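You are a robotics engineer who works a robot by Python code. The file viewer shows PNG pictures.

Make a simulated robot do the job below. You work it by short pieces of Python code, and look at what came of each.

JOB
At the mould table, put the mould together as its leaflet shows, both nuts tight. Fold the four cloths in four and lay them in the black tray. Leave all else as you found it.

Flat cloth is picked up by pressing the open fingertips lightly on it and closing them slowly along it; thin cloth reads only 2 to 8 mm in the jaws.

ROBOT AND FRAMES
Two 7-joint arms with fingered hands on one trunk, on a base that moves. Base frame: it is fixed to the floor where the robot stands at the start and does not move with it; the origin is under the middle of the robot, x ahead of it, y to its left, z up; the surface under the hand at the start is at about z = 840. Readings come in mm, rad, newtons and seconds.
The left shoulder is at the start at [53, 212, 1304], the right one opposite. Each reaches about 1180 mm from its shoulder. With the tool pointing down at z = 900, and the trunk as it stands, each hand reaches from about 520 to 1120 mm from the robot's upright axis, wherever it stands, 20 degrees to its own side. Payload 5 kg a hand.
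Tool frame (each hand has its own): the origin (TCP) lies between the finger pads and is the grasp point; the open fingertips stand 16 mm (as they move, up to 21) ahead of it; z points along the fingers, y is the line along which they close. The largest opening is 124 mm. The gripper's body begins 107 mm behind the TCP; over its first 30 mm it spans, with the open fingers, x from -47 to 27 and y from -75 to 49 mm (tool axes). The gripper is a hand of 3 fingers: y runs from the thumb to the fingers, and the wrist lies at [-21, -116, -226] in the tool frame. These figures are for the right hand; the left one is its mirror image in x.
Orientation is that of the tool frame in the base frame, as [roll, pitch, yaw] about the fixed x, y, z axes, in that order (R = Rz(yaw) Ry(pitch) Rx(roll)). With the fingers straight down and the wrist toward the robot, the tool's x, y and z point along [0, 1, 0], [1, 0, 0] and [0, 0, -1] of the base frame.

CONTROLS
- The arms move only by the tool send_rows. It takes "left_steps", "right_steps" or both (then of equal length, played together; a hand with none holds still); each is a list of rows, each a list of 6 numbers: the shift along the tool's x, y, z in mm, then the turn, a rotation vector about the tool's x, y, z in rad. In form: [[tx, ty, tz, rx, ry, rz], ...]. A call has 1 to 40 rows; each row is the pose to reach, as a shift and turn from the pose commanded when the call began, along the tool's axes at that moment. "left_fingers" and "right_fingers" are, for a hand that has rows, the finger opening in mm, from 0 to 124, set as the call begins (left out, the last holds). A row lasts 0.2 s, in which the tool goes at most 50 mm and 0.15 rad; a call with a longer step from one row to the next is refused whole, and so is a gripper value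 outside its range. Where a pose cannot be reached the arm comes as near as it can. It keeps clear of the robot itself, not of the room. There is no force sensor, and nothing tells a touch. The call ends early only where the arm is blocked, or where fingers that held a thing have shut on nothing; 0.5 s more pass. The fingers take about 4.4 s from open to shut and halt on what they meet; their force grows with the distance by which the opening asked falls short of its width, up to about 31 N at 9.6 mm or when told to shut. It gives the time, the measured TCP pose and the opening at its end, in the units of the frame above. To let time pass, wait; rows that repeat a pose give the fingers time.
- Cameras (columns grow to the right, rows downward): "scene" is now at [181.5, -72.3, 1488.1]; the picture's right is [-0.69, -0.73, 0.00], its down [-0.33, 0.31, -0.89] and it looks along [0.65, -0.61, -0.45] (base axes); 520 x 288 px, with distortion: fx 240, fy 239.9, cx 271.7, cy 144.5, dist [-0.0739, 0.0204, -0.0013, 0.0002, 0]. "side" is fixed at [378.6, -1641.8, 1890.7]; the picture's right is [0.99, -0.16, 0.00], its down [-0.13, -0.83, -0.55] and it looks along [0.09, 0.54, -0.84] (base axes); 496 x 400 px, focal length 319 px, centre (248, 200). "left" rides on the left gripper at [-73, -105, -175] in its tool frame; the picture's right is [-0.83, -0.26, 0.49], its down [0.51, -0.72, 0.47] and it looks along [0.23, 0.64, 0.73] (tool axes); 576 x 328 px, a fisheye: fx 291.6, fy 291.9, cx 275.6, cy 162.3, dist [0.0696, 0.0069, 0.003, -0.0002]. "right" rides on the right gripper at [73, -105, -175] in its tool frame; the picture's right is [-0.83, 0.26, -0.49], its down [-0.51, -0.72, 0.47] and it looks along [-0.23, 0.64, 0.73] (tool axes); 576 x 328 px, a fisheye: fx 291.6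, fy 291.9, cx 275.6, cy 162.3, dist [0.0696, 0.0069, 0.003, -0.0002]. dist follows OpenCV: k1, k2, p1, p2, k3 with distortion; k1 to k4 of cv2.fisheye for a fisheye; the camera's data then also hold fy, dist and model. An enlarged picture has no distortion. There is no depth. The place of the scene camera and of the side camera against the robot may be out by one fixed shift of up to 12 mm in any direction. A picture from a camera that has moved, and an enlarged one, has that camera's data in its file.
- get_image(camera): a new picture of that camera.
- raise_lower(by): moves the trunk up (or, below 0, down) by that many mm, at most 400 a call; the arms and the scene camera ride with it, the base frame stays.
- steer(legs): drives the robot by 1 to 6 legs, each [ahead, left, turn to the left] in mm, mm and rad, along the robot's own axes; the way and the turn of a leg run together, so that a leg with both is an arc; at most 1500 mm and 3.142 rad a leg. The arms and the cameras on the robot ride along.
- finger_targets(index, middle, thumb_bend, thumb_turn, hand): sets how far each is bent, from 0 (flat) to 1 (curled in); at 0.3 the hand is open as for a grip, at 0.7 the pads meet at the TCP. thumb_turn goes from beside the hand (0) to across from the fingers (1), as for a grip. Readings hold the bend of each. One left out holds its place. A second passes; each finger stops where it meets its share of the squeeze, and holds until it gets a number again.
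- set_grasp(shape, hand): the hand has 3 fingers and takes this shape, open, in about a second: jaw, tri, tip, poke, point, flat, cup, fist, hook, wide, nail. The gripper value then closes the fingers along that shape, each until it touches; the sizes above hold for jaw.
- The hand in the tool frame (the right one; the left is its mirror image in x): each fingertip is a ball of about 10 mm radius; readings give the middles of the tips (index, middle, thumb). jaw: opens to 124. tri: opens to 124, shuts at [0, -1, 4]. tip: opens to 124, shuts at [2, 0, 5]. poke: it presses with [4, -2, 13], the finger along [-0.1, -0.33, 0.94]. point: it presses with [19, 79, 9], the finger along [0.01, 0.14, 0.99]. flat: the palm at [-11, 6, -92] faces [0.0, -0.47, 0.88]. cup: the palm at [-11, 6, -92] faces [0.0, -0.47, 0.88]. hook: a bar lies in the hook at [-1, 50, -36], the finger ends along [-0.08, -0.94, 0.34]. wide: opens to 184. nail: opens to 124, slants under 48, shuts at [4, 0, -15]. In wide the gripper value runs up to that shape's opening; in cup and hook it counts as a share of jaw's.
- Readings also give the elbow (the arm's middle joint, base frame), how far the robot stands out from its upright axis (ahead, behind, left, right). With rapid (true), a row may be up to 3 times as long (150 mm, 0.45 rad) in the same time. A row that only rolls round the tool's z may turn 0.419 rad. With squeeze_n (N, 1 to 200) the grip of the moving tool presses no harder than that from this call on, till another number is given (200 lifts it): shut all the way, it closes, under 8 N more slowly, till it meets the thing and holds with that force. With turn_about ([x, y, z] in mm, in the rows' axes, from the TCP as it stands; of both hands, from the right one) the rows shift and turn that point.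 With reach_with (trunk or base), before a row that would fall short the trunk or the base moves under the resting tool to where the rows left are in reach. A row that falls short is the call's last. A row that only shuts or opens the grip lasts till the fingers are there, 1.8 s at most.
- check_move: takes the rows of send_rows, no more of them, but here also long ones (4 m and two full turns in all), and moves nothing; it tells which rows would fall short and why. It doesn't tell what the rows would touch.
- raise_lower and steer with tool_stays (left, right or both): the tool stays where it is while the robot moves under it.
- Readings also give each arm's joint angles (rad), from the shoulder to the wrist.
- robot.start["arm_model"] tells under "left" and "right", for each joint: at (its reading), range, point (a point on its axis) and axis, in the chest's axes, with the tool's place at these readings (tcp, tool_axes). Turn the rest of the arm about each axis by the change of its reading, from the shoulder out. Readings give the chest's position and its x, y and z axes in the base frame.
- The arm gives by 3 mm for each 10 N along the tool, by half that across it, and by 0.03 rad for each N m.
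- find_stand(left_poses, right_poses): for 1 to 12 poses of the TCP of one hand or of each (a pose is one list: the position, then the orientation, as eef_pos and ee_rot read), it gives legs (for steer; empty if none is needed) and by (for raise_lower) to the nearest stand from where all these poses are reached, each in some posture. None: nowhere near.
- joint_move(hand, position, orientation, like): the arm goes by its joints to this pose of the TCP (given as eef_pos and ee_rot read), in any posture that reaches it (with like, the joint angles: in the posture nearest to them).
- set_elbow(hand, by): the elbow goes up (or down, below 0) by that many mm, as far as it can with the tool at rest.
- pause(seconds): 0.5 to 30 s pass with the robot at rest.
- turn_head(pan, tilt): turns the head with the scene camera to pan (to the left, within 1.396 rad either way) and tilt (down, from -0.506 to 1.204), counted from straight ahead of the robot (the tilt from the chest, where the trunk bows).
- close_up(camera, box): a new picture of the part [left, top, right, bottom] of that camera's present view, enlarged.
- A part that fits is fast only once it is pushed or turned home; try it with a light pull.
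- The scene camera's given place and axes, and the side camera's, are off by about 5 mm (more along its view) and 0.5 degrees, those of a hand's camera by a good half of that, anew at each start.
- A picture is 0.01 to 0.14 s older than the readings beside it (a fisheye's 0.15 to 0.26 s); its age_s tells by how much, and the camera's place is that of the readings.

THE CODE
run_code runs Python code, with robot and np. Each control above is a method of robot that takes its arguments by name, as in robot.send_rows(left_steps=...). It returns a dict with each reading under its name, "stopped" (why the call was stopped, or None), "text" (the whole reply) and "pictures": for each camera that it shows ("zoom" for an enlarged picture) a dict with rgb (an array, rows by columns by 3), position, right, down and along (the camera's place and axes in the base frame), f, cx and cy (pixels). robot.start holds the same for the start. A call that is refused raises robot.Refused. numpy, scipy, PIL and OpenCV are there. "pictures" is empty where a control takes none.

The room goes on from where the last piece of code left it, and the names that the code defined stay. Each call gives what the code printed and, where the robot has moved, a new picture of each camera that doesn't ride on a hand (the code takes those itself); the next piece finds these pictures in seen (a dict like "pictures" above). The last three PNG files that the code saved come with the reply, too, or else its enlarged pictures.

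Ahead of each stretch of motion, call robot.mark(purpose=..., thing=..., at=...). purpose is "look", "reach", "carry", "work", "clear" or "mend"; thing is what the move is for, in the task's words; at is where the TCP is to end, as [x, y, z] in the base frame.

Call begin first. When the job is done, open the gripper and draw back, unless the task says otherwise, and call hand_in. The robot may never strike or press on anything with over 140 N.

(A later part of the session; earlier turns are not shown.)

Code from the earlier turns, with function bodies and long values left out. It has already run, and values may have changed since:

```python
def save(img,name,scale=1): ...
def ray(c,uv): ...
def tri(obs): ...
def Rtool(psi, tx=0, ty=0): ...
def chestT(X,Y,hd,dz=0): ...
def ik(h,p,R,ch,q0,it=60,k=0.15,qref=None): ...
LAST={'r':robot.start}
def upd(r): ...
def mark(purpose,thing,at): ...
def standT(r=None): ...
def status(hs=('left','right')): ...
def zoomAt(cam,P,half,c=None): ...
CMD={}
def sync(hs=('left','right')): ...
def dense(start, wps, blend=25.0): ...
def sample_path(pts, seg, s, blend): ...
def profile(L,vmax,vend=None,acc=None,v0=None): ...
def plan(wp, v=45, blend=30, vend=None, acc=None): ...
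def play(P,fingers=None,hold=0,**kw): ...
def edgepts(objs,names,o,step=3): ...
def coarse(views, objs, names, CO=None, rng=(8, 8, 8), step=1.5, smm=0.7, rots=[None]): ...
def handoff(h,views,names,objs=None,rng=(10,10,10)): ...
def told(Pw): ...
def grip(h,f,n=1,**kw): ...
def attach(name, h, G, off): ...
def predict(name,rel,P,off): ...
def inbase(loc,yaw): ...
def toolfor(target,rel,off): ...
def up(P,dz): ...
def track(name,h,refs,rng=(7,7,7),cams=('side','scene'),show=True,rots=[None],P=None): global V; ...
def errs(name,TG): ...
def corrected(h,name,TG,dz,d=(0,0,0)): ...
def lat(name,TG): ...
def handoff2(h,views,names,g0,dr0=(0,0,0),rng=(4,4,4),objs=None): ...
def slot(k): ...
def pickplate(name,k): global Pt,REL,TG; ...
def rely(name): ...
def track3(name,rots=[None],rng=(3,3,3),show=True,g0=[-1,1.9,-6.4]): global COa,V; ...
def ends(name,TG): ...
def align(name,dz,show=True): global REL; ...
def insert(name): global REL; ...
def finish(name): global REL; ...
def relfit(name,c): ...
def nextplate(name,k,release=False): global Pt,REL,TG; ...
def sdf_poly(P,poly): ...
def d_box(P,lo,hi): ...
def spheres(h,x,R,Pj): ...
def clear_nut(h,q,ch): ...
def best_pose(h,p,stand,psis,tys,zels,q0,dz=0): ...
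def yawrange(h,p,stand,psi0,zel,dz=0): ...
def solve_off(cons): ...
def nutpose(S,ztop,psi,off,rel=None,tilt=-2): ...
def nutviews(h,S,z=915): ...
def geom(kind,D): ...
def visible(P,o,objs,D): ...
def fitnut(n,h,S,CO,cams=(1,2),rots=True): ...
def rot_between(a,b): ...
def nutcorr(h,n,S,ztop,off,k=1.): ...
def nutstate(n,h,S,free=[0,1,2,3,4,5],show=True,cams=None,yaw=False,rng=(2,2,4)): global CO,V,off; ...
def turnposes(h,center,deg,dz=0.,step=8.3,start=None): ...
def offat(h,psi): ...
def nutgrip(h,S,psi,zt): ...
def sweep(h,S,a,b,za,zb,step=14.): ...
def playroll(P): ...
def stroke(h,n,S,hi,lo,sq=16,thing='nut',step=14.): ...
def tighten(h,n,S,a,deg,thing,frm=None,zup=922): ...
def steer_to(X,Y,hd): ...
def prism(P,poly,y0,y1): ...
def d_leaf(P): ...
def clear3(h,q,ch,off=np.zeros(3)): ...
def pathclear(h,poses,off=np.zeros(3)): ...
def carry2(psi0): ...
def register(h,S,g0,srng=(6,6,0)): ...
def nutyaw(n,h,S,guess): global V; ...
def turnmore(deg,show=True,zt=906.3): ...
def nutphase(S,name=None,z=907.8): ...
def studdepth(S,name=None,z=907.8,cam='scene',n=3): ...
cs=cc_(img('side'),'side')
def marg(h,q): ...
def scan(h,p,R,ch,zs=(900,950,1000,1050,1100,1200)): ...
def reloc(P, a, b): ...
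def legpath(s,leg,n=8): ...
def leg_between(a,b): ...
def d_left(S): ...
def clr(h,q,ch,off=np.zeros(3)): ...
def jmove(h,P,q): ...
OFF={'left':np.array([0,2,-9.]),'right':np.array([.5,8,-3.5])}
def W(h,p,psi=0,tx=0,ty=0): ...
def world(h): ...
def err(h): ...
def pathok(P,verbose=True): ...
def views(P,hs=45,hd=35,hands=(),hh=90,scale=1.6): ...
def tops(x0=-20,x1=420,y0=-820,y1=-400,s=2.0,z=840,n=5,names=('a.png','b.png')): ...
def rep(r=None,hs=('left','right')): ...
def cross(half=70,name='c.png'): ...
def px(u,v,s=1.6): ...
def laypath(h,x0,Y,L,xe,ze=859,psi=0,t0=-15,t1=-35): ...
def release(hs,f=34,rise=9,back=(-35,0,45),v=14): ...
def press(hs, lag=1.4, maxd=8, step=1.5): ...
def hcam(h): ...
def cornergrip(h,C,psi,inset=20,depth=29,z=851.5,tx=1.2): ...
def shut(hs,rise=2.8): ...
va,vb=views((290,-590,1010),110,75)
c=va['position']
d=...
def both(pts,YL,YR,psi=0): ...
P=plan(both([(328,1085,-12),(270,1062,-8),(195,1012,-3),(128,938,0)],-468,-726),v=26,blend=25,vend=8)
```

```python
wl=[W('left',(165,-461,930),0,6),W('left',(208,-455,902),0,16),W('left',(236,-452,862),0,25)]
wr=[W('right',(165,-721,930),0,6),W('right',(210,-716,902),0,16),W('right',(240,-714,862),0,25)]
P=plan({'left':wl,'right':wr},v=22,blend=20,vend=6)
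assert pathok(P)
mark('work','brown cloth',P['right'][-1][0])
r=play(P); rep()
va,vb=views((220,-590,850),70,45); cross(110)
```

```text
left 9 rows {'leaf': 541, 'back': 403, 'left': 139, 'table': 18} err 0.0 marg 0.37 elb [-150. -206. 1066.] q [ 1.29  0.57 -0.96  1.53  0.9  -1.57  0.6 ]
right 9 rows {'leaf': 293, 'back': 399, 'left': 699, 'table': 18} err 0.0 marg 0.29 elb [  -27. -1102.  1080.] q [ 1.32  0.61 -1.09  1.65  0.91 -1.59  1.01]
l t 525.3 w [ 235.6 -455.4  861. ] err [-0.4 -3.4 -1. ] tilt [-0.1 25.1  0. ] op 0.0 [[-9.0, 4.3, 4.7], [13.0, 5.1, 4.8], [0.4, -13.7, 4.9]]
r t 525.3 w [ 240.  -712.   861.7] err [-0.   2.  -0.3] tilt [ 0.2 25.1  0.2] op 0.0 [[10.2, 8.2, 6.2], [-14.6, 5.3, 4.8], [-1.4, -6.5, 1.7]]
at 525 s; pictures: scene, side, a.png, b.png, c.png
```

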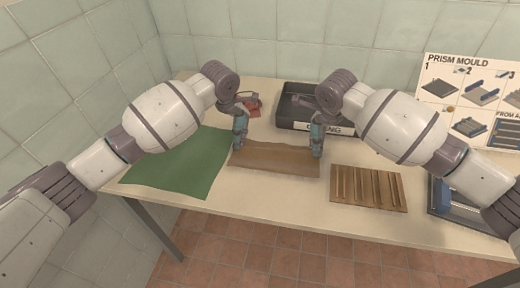

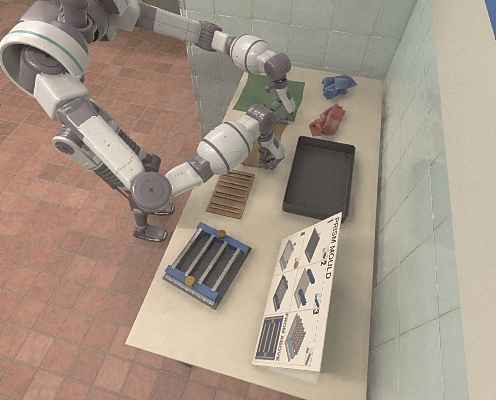

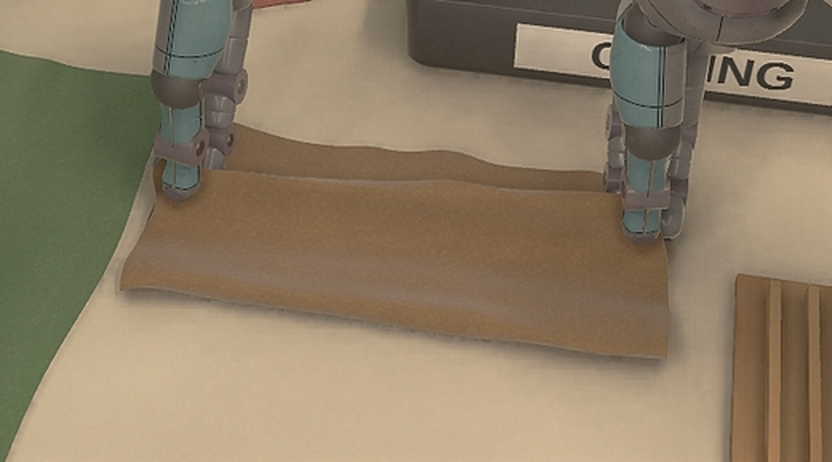

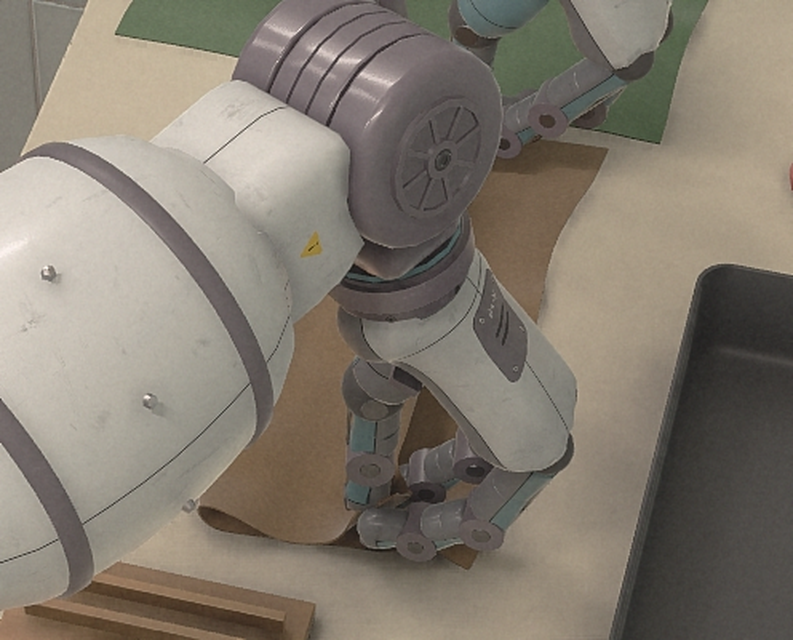

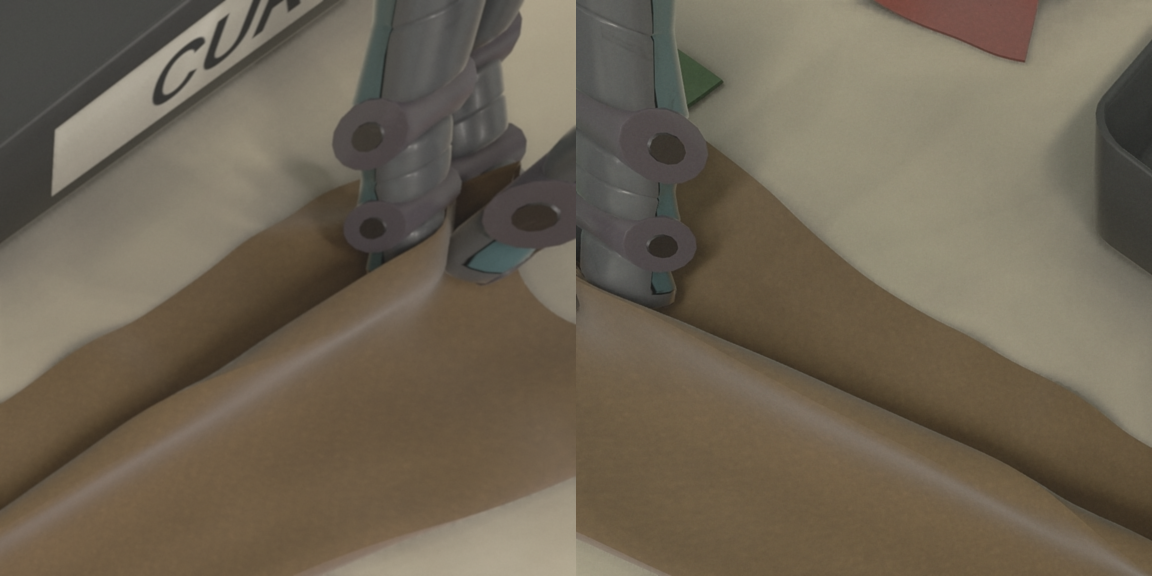

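```python
mark('clear','brown cloth',CMD['right'][0]+[30,0,50])
r=play({h:[(CMD[h][0]+[2*k,(-1.2 if h=='left' else .7)*k,2.5*k],CMD[h][1]) for k in (1,2,3)] for h in OFF},{'left':30,'right':30}); rep()
P=plan({h:[(CMD[h][0]+[22,0,12],Rtool(0,20)),(CMD[h][0]+[35,15 if h=='left' else -15,50],Rtool(0,5))] for h in OFF},v=18)
assert pathok(P); r=play(P); rep()
TT=tops(60,360,-820,-400,2.2); cross(130)
```

```text
l t 526.5 w [ 242.  -456.5  869. ] err [ 0.  -0.9 -0.5] tilt [-0.1 25.   0.2] op 30.7 [[-9.2, 25.4, 4.2], [14.3, 24.6, 4.4], [-0.4, -25.8, 3.6]]
r t 526.5 w [ 245.9 -711.7  868.4] err [-0.1  0.2 -1.1] tilt [ 0.2 25.   0. ] op 30.7 [[8.3, 25.4, 5.0], [-16.1, 24.0, 5.0], [-0.5, -26.1, 2.9]]
left 9 rows {'leaf': 538, 'back': 383, 'left': 192, 'table': 29} err 0.0 marg 0.44 elb [-176. -176. 1070.] q [ 1.26  0.65 -0.91  1.7   0.72 -1.38  0.66]
right 9 rows {'leaf': 285, 'back': 379, 'left': 697, 'table': 29} err 0.0 marg 0.42 elb [  -37. -1135.  1095.] q [ 1.33  0.69 -1.08  1.82  0.65 -1.49  1.09]
l t 529.5 w [ 277.2 -441.4  919.7] err [ 0.2 -0.8  0.2] tilt [-0.2  5.   0. ] op 31.6 [[-9.2, 25.4, 4.2], [14.3, 24.6, 4.4], [0.2, -25.8, 2.2]]
r t 529.5 w [ 281.  -726.1  919.9] err [-0.   0.8  0.4] tilt [ 0.1  5.  -0.1] op 30.7 [[8.3, 25.4, 5.0], [-16.1, 24.0, 5.0], [-0.5, -26.1, 2.9]]
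at 529 s; pictures: scene, side, a.png, b.png, c.png
```

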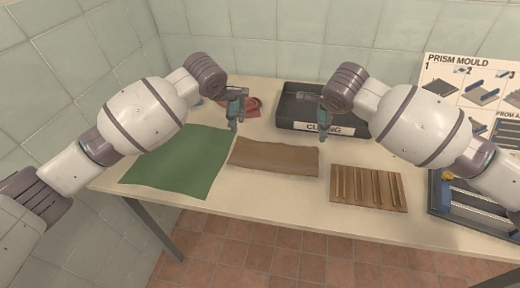

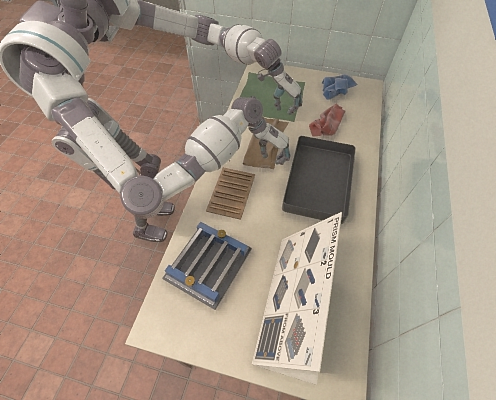

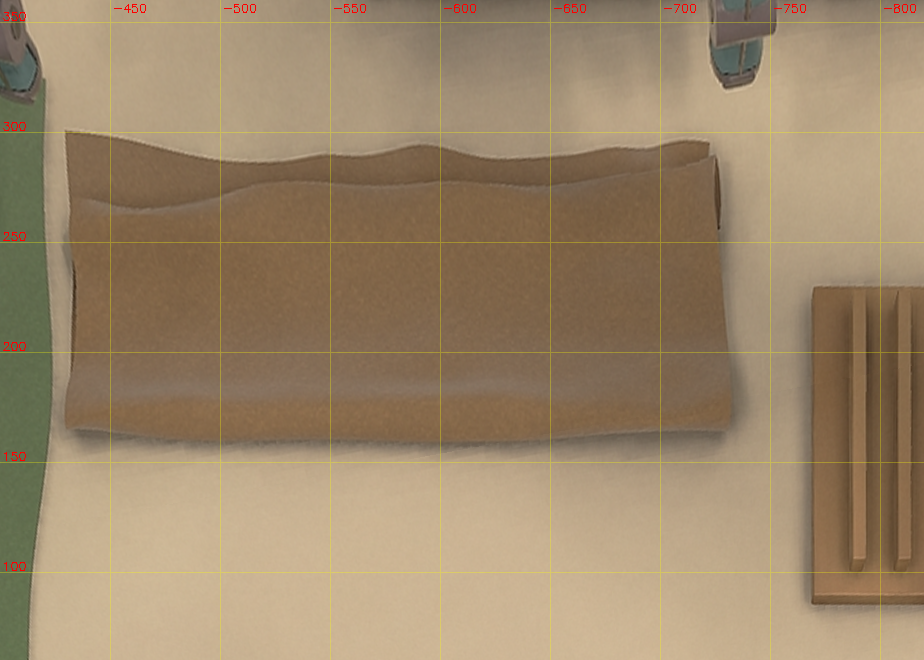

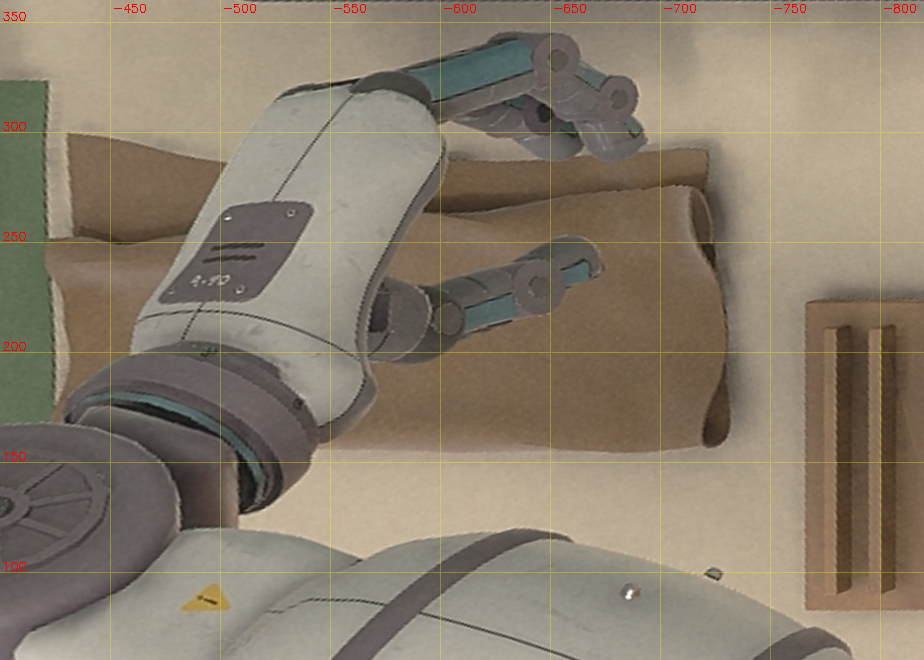

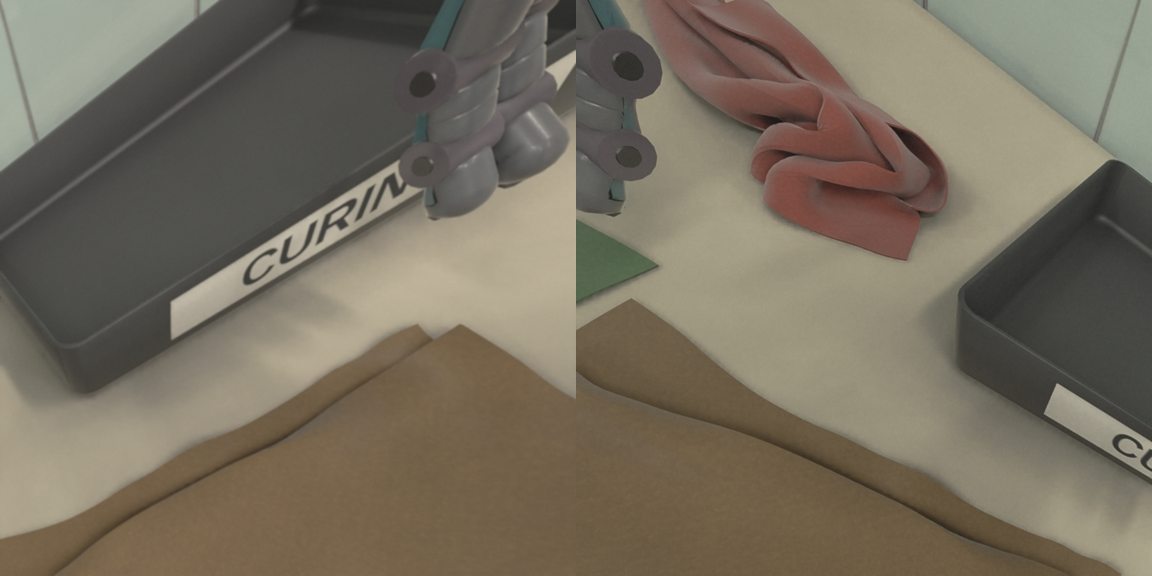

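```python
def simat(st,h,poses,q0=None,dz=0):
    ch=chestT(*st,dz); q=np.array(LAST['r'][h+'_joint angles']) if q0 is None else q0; out=[]
    for p,R in poses:
        q,e,Pj=ik(h,p,R,ch,q,it=14,k=0); out.append((q,e,Pj,clr(h,q,ch,OFF[h])))
    return out
def summ(h,o):
    mg=np.array([marg(h,q) for q,e,Pj,c in o]); i,j=np.unravel_index(mg.argmin(),mg.shape)
    print(' ',h,'err',round(max(e for q,e,Pj,c in o),1),'marg',mg.min().round(2),'joint',j+1,'row',i,'/',len(o),{k:min(c[k] for q,e,Pj,c in o) for k in o[0][3]},'elb',o[-1][2][3].round(),'q',o[-1][0].round(2))
def dens(start,wps,v=40):
    pts,seg=dense(start,wps); return sample_path(pts,seg,profile(seg.sum(),v),25)
now=standT()
for st in [now,(-560,-690,8),(-620,-680,8)]:
    print(st)
    for h,Y in (('left',-462),('right',-716)):
        s0=reloc(CMD[h],now,st)
        a=dens(s0,[W(h,(250,Y,856),0,0),W(h,(150,Y,1000),0,0),W(h,(-25,Y,1085),0,10),W(h,(60,Y,1010),0,10),W(h,(222,Y,862),0,20)])
        o=simat(st,h,a); summ(h,o)
        b=dens(a[-1],[W(h,(200,Y,930),0,0),W(h,(-70,Y,900),0,-50),W(h,(-75,Y,845),0,-60),W(h,(-20,Y,842),0,-60)])
        o=simat(st,h,b,o[-1][0]); summ(h,o)
        c=dens(b[-1],[W(h,(0,Y,900),0,-45),W(h,(110,Y,965),0,-10),W(h,(240,Y,865),0,25)])
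        o=simat(st,h,c,o[-1][0]); summ(h,o)
```

```text
(np.float64(-485.8775395063325), np.float64(-702.086908155445), np.float64(7.845294397797702))
  left err 0.0 marg 0.04 joint 4 row 11 / 21 {'leaf': 545, 'back': 390, 'left': 99, 'table': 23} elb [-169. -192. 1057.] q [ 1.23  0.61 -0.95  1.66  0.84 -1.53  0.66]
  left err 0.0 marg 0.02 joint 4 row 9 / 15 {'leaf': 552, 'back': 431, 'left': 94, 'table': 35} elb [-529. -112. 1010.] q [ 0.22  0.97 -0.93  2.2  -1.49 -1.01  1.97]
  left err 0.0 marg 0.05 joint 4 row 4 / 14 {'leaf': 532, 'back': 399, 'left': 100, 'table': 21} elb [-145. -216. 1060.] q [ 1.27  0.54 -0.93  1.53  0.88 -1.59  0.6 ]
  right err 13.9 marg 0.01 joint 4 row 11 / 21 {'leaf': 287, 'back': 387, 'left': 699, 'table': 23} elb [  -26. -1132.  1110.] q [ 1.38  0.69 -1.23  1.77  0.89 -1.49  1.14]
  right err 0.2 marg 0.01 joint 6 row 11 / 15 {'leaf': 301, 'back': 431, 'left': 701, 'table': 35} elb [ -142. -1150.   983.] q [ 1.    0.69 -1.93  2.18 -1.23 -1.93  1.75]
  right err 0.0 marg 0.03 joint 4 row 4 / 14 {'leaf': 291, 'back': 399, 'left': 701, 'table': 21} elb [  -14. -1115.  1114.] q [ 1.41  0.65 -1.22  1.66  0.98 -1.52  1.06]
(-560, -690, 8)
  left err 0.0 marg 0.18 joint 6 row 12 / 22 {'leaf': 545, 'back': 422, 'left': 121, 'table': 23} elb [-194. -228. 1069.] q [ 1.32  0.48 -0.97  1.41  0.83 -1.48  0.57]
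  left err 0.0 marg 0.12 joint 4 row 10 / 15 {'leaf': 552, 'back': 431, 'left': 113, 'table': 35} elb [-569. -131.  969.] q [ 0.33  0.86 -0.88  2.12 -1.39 -0.9   1.9 ]
  left err 0.0 marg 0.18 joint 4 row 3 / 14 {'leaf': 532, 'back': 399, 'left': 118, 'table': 21} elb [-169. -255. 1081.] q [ 1.37  0.41 -0.96  1.27  0.87 -1.54  0.5 ]
  right err 0.0 marg 0.03 joint 6 row 11 / 22 {'leaf': 297, 'back': 422, 'left': 699, 'table': 23} elb [  -94. -1084.  1084.] q [ 1.33  0.6  -1.07  1.56  0.84 -1.51  0.94]
  right err 0.0 marg 0.11 joint 4 row 9 / 15 {'leaf': 301, 'back': 431, 'left': 701, 'table': 35} elb [ -265. -1172.   976.] q [ 0.84  0.77 -1.6   2.13 -1.21 -1.65  1.76]
  right err 0.0 marg 0.14 joint 4 row 4 / 14 {'leaf': 291, 'back': 399, 'left': 701, 'table': 21} elb [  -79. -1062.  1094.] q [ 1.37  0.55 -1.06  1.43  0.92 -1.54  0.87]
(-620, -680, 8)
  left err 0.0 marg 0.2 joint 6 row 13 / 23 {'leaf': 545, 'back': 424, 'left': 138, 'table': 23} elb [-214. -264. 1088.] q [ 1.4   0.37 -0.98  1.18  0.83 -1.43  0.48]
  left err 0.0 marg 0.21 joint 4 row 10 / 15 {'leaf': 552, 'back': 431, 'left': 131, 'table': 35} elb [-595. -149.  941.] q [ 0.41  0.76 -0.84  2.03 -1.32 -0.81  1.84]
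  left err 0.0 marg 0.29 joint 4 row 3 / 14 {'leaf': 532, 'back': 399, 'left': 134, 'table': 21} elb [-188. -297. 1108.] q [ 1.46  0.29 -0.98  0.99  0.87 -1.47  0.4 ]
  right err 0.0 marg 0.12 joint 6 row 13 / 23 {'leaf': 297, 'back': 424, 'left': 690, 'table': 23} elb [ -134. -1047.  1098.] q [ 1.39  0.54 -1.07  1.36  0.86 -1.45  0.83]
  right err 0.0 marg 0.18 joint 4 row 9 / 15 {'leaf': 301, 'back': 431, 'left': 701, 'table': 35} elb [ -321. -1168.   984.] q [ 0.84  0.79 -1.48  2.06 -1.15 -1.53  1.8 ]
  right err 0.0 marg 0.24 joint 4 row 3 / 14 {'leaf': 291, 'back': 399, 'left': 701, 'table': 21} elb [ -118. -1020.  1111.] q [ 1.44  0.49 -1.07  1.21  0.94 -1.48  0.74]
at 529 s; pictures: none, as the robot has not moved
```

```python
gl=W('left',(238,-455,855.5),0,1); gr=W('right',(258,-703,855.5),0,1)
P=plan({'left':[up(gl,22),gl],'right':[up(gr,22),gr]},v=25,vend=6)
assert pathok(P)
mark('mend','brown cloth',gr[0])
r=play(P,{'left':40,'right':40}); rep()
r=shut(['left','right'],0)
P=plan({'left':[W('left',(232,-455,885),0,0)],'right':[W('right',(248,-703,885),0,0)]},v=14)
r=play(P); rep()
va,vb=views((220,-590,860),70,45); cross(110)
```

```text
left 6 rows {'leaf': 559, 'back': 389, 'left': 179, 'table': 31} err 0.0 marg 0.64 elb [-220. -164. 1038.] q [ 1.13  0.69 -0.94  1.81  0.58 -1.27  0.76]
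right 6 rows {'leaf': 288, 'back': 383, 'left': 688, 'table': 31} err 0.0 marg 0.52 elb [  -53. -1128.  1062.] q [ 1.25  0.67 -1.15  1.85  0.47 -1.42  1.19]
l t 531.6 w [ 237.7 -455.4  855.3] err [-0.3 -0.4 -0.2] tilt [-0.1  1.3  0.2] op 37.8 [[-9.2, 29.7, 5.2], [15.0, 29.2, 5.1], [-0.2, -31.2, 4.0]]
r t 531.6 w [ 258.2 -702.3  855.4] err [ 0.2  0.7 -0.1] tilt [0.1 0.9 0.1] op 39.2 [[8.1, 30.8, 5.1], [-16.0, 28.7, 5.1], [-0.5, -30.9, 3.1]]
l t 534.3 w [ 238.8 -455.5  856.3] err [ 0.8 -0.5  0.8] tilt [-0.1  1.   0. ] op 0.0 [[-8.6, -0.2, 4.4], [15.1, 2.0, 3.9], [4.4, -8.4, 3.6]]
r t 534.3 w [ 258.1 -702.1  855.1] err [ 0.1  0.9 -0.4] tilt [0.1 0.9 0.1] op 0.0 [[8.9, 4.9, 6.9], [-15.9, -0.4, 4.1], [-1.0, -10.8, 2.9]]
l t 535.9 w [ 231.9 -455.8  883.8] err [-0.1 -0.8 -1.2] tilt [-0.2  0.4  0.1] op 0.0 [[-8.6, -0.2, 4.4], [15.9, 3.4, 4.4], [4.4, -8.4, 3.6]]
r t 535.9 w [ 248.4 -702.6  884.6] err [ 0.4  0.4 -0.4] tilt [ 0.1  0.2 -0.2] op 0.0 [[8.9, 4.9, 6.9], [-15.9, -0.4, 4.1], [-1.0, -10.8, 2.9]]
at 540 s; pictures: scene, side, a.png, b.png, c.png
```

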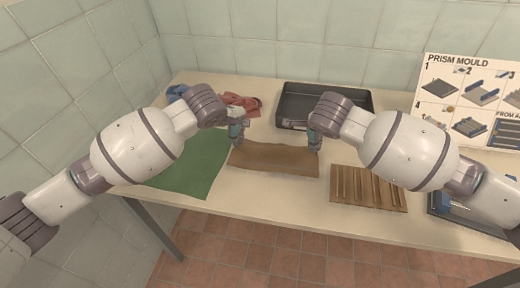

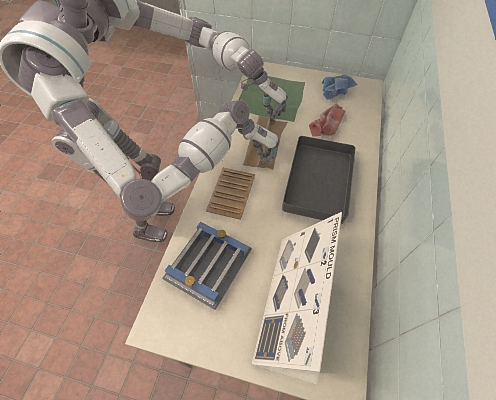

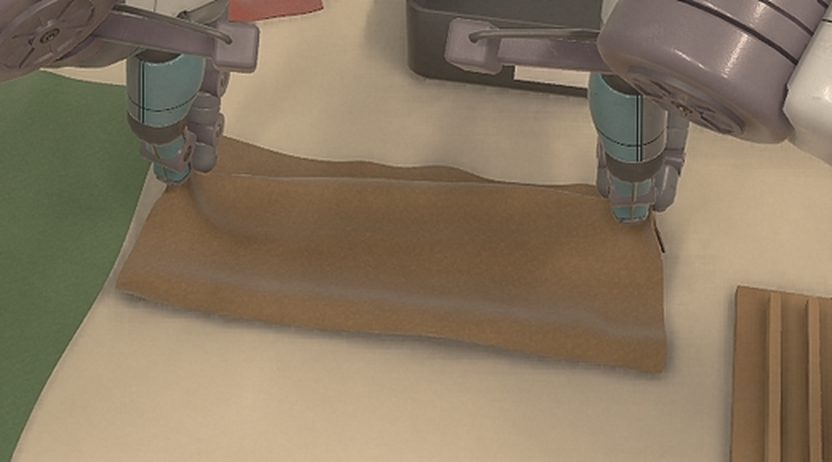

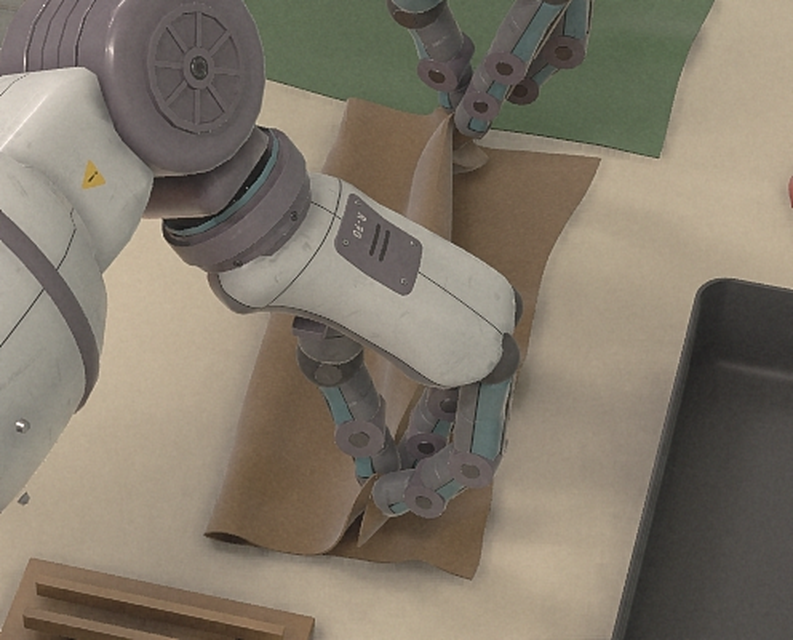

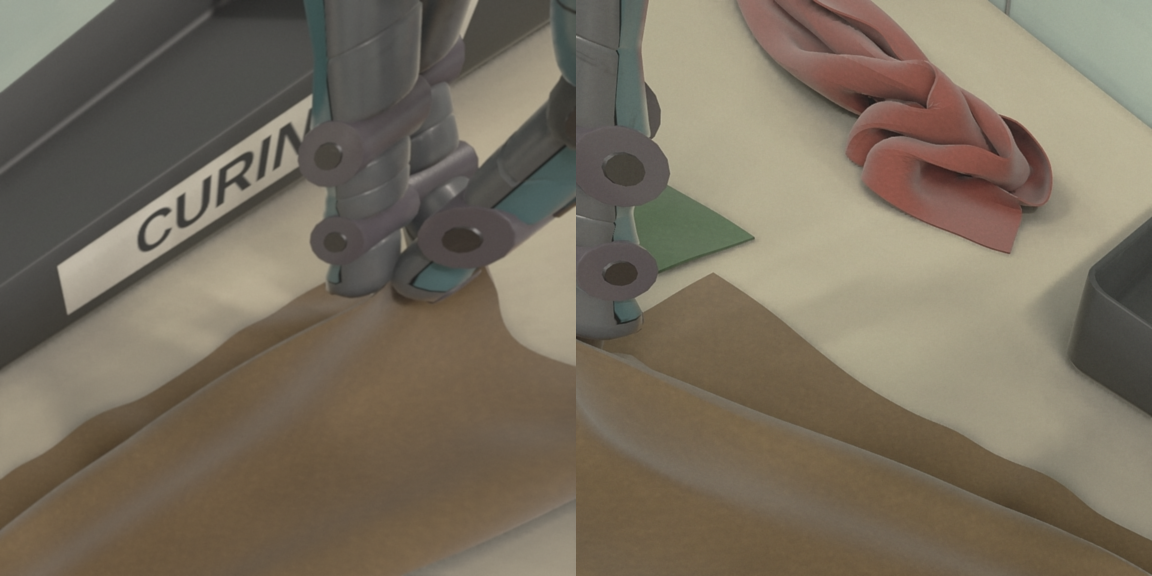

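```python
P=plan({'left':[W('left',(240,-455,903),0,-15),W('left',(262,-455,897),0,-35)],'right':[W('right',(252,-703,903),0,-15),W('right',(270,-703,897),0,-35)]},v=30)
assert pathok(P)
mark('mend','brown cloth',P['right'][-1][0])
r=play(P); rep()
va,vb=views((250,-590,860),60,40); cross(110)
```

```text
left 9 rows {'leaf': 564, 'back': 433, 'left': 160, 'table': 43} err 0.0 marg 0.54 elb [-306. -158.  987.] q [ 0.87  0.74 -0.84  1.96 -0.15 -0.86  1.08]
right 9 rows {'leaf': 314, 'back': 417, 'left': 688, 'table': 43} err 0.0 marg 0.49 elb [  -90. -1154.  1037.] q [ 1.14  0.72 -1.27  2.   -0.3  -1.34  1.49]
l t 545.4 w [ 262.  -455.8  896.1] err [-0.  -0.8 -0.9] tilt [ -0.1 -34.8   0.3] op 0.0 [[-8.3, -1.0, 3.2], [15.9, 3.4, 4.4], [5.0, -7.9, 3.7]]
r t 545.4 w [ 270.2 -702.3  896.3] err [ 0.2  0.7 -0.7] tilt [  0.  -34.9   0. ] op 0.0 [[8.9, 4.9, 6.9], [-15.9, -0.4, 4.1], [-1.1, -11.9, 2.6]]
at 549 s; pictures: scene, side, a.png, b.png, c.png
```

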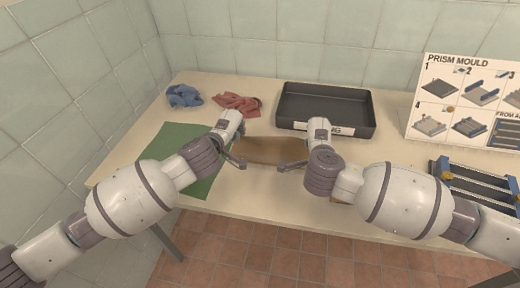

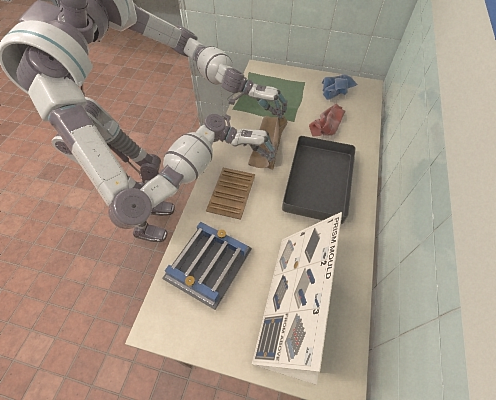

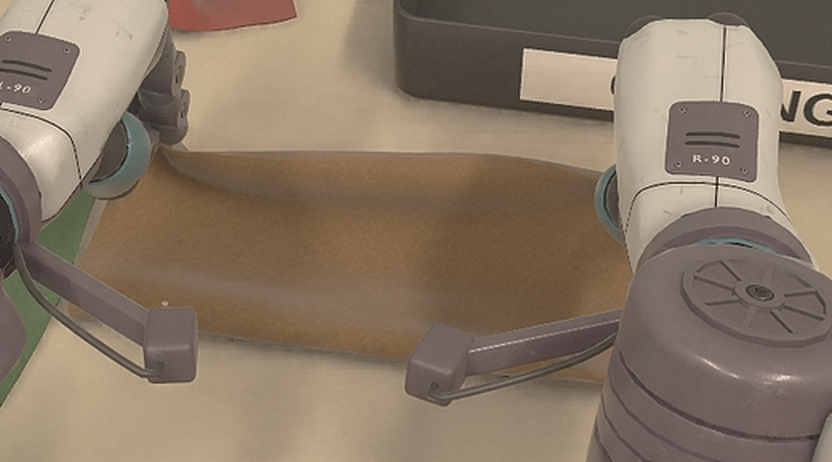

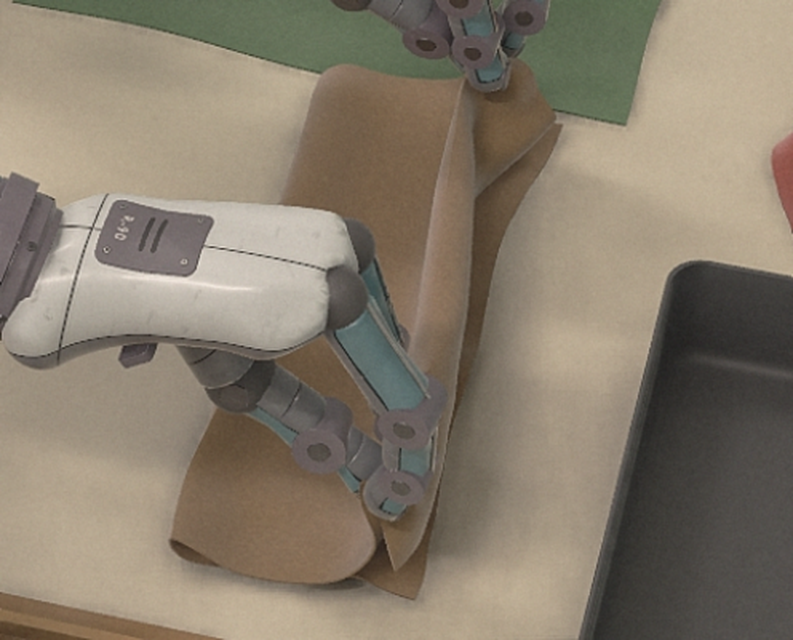

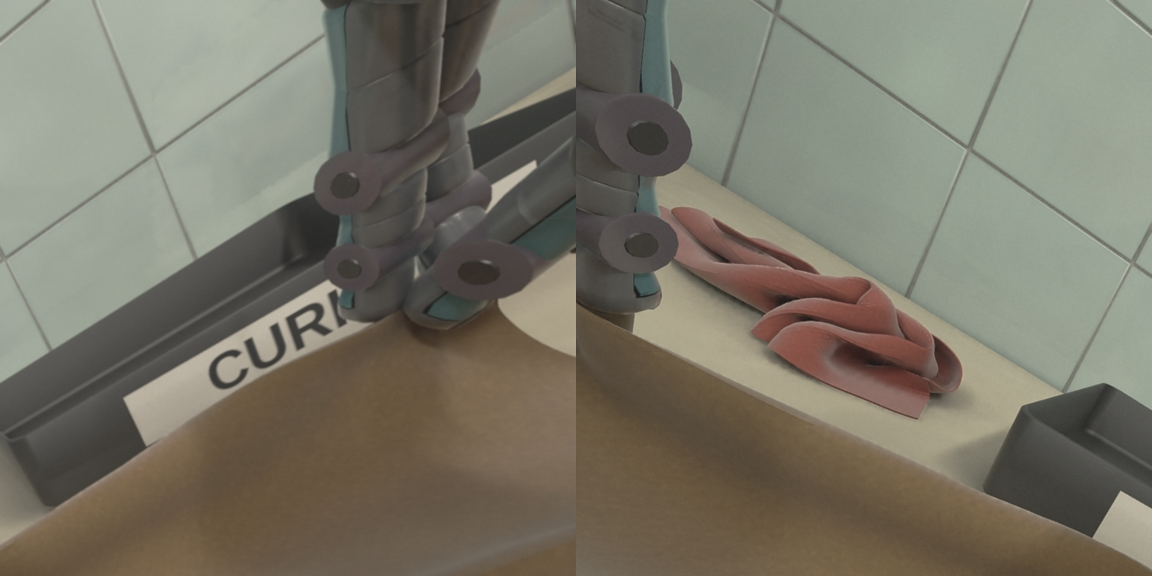

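```python
P=plan({'left':[W('left',(280,-455,884),0,-38),W('left',(258,-455,868),0,-38),W('left',(232,-455,864),0,-35)],'right':[W('right',(290,-703,880),0,-38),W('right',(270,-703,867),0,-38),W('right',(248,-703,864),0,-35)]},v=12,blend=8,vend=5)
assert pathok(P)
mark('mend','brown cloth',P['right'][-1][0])
r=play(P); rep()
va,vb=views((250,-590,860),60,40); cross(110)
```

```text
left 9 rows {'leaf': 564, 'back': 424, 'left': 173, 'table': 10} err 0.0 marg 0.53 elb [-336. -157.  975.] q [ 0.78  0.75 -0.83  1.98 -0.24 -0.83  1.13]
right 9 rows {'leaf': 315, 'back': 414, 'left': 688, 'table': 10} err 0.0 marg 0.51 elb [ -104. -1155.  1023.] q [ 1.09  0.72 -1.3   2.   -0.37 -1.34  1.53]
l t 554.8 w [ 232.3 -456.2  863.6] err [ 0.3 -1.2 -0.4] tilt [  0.1 -34.9   0. ] op 0.0 [[-8.3, -1.0, 3.2], [15.9, 3.4, 4.4], [5.2, -6.7, 1.4]]
r t 554.8 w [ 247.6 -701.9  863.6] err [-0.4  1.1 -0.4] tilt [  0.2 -34.8  -0. ] op 0.0 [[8.9, 4.9, 6.9], [-15.9, -0.4, 4.1], [-1.1, -11.9, 2.6]]
at 555 s; pictures: scene, side, a.png, b.png, c.png
```

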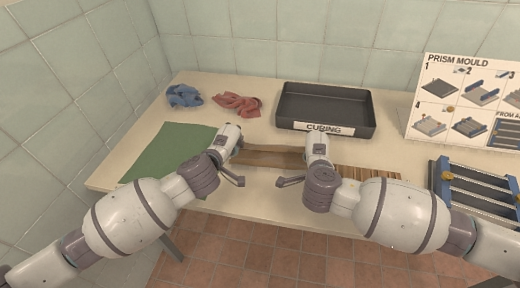

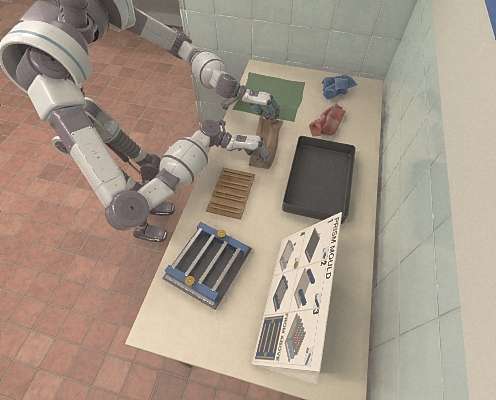

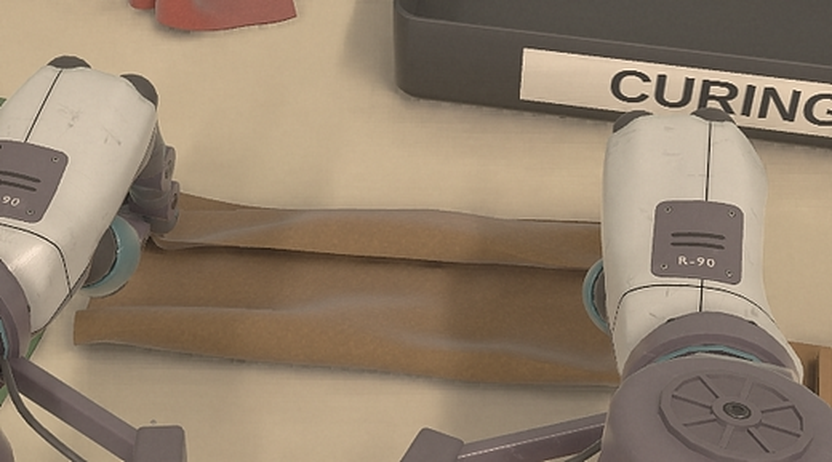

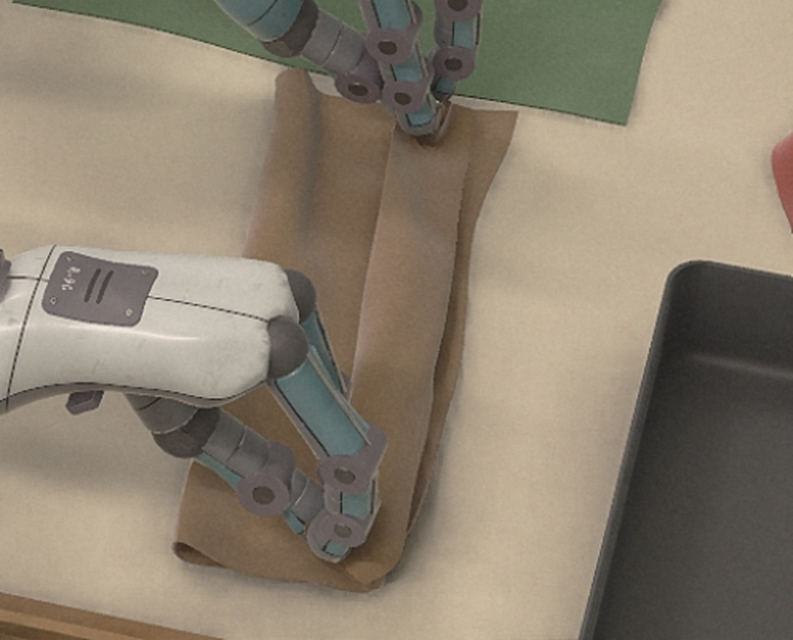

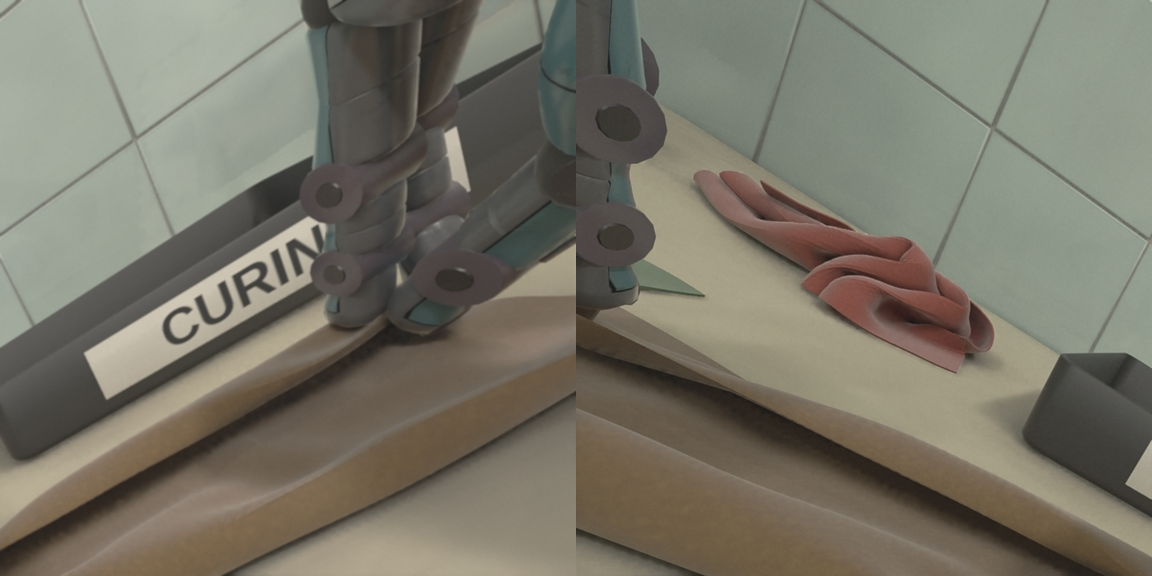

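```python
save(np.hstack([zoomAt('side',world(h)+[10,0,-15],20,cs)['rgb'] for h in OFF]),'c.png',1.5)
TT=tops(60,360,-820,-400,2.2)
```

```text
at 555 s; pictures: c.png, a.png, b.png
```

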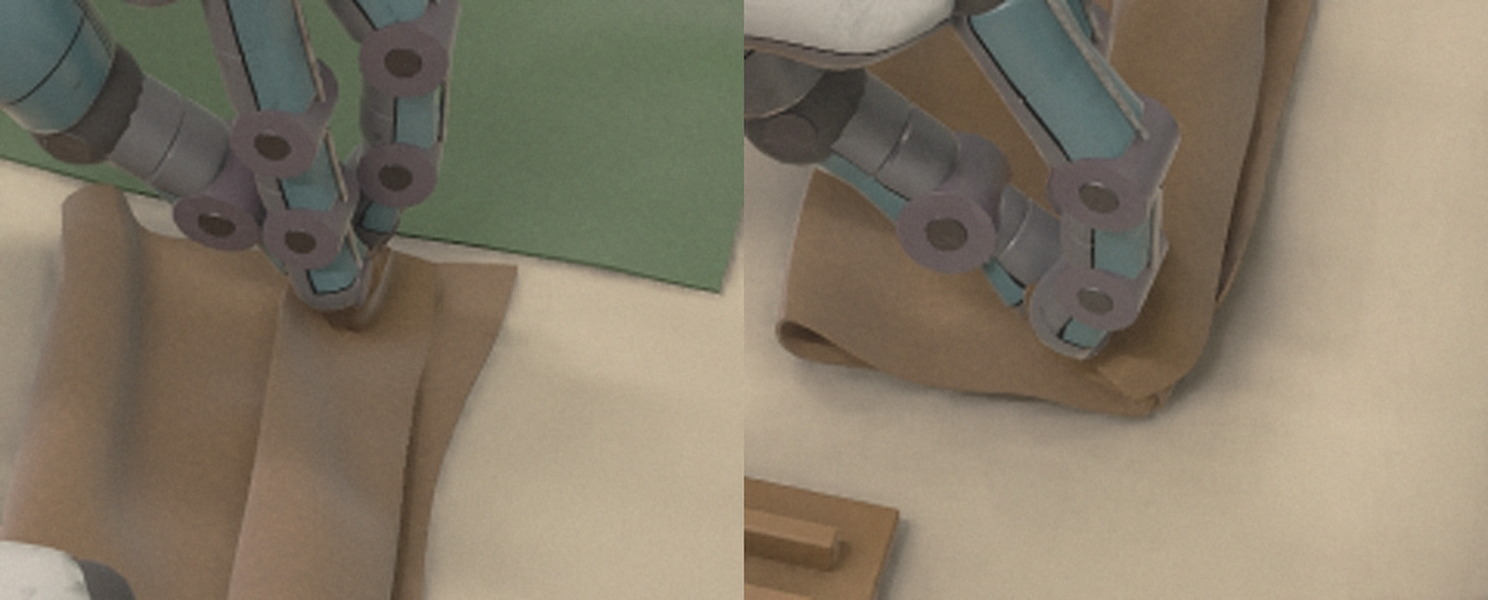

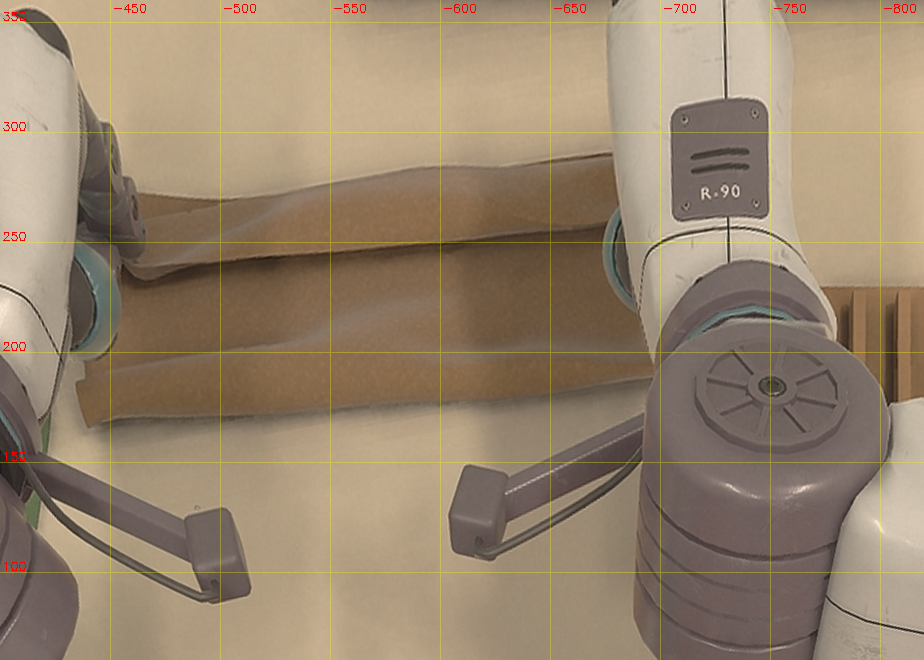

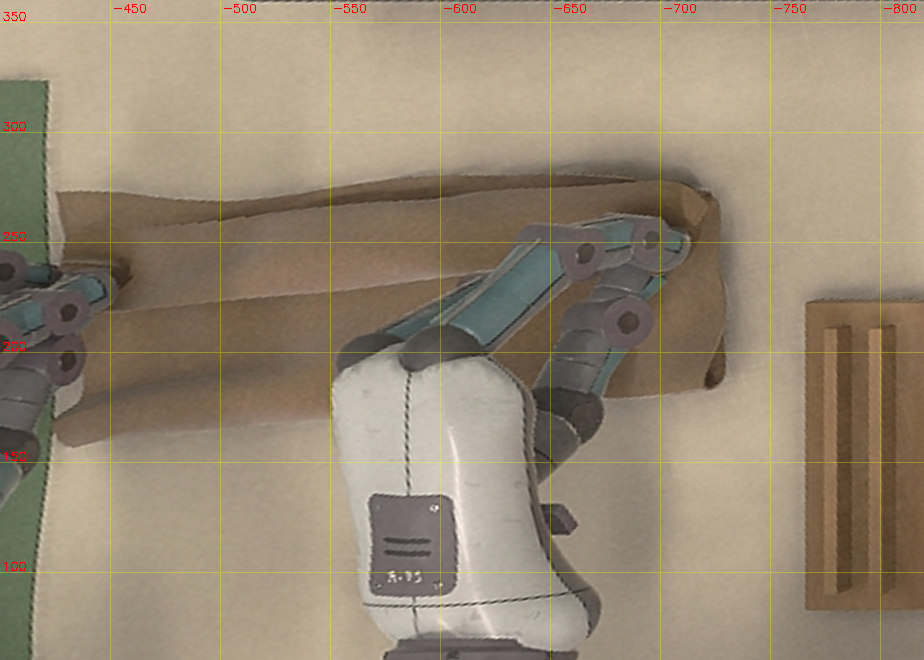

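```python
P=plan({'left':[W('left',(215,-455,930),0,-15),W('left',(165,-460,1030),0,-3),W('left',(135,-468,1125),0,0)],'right':[W('right',(225,-703,930),0,-15),W('right',(168,-708,1030),0,-3),W('right',(135,-716,1125),0,0)]},v=34)
assert pathok(P)
mark('mend','brown cloth',P['right'][-1][0])
r=play(P); rep()
mark('mend','brown cloth',(45,-700,1125))
r=upd(robot.steer(legs=[steer_to(-575,-688,8)])); sync(); status()
va,vb=views((45,-580,990),120,80)
```

```text
left 12 rows {'leaf': 572, 'back': 463, 'left': 141, 'table': 20} err 0.0 marg 0.26 elb [-188. -129. 1131.] q [ 1.37  0.77 -0.75  2.19  0.88 -1.75  0.88]
right 12 rows {'leaf': 325, 'back': 450, 'left': 688, 'table': 20} err 0.0 marg 0.05 elb [  -12. -1138.  1150.] q [ 1.47  0.7  -0.91  2.27  0.8  -1.96  1.27]
l t 557.8 w [ 135.6 -468.8 1124.5] err [ 0.6 -0.8 -0.5] tilt [0.1 0.  0. ] op 0.0 [[-7.4, 0.7, 4.2], [15.9, 3.4, 4.4], [5.2, -6.7, 1.4]]
r t 557.8 w [ 135.2 -715.1 1124.9] err [ 0.2  0.9 -0.1] tilt [ 0.1 -0.3 -0.1] op 0.0 [[8.9, 4.9, 6.9], [-16.3, 0.4, 3.9], [-1.3, -10.1, 2.3]]
t 559.9 stand [-573.   -691.16    7.96] chest [-538.52 -683.76 1309.7 ]
left [  46.69 -455.32 1131.7 ] [ 0.24 -0.03  0.  ] open 0.0 jaw q [ 1.37  0.77 -0.75  2.19  0.88 -1.75  0.88] elb [-279. -115. 1132.]
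right [  46.25 -707.95 1127.7 ] [ 0.35  0.21 -0.11] open 0.0 jaw q [ 1.63  0.77 -1.09  2.27  0.89 -1.85  1.37] elb [  -97. -1147.  1207.]
at 561 s; pictures: scene, side, a.png, b.png
```

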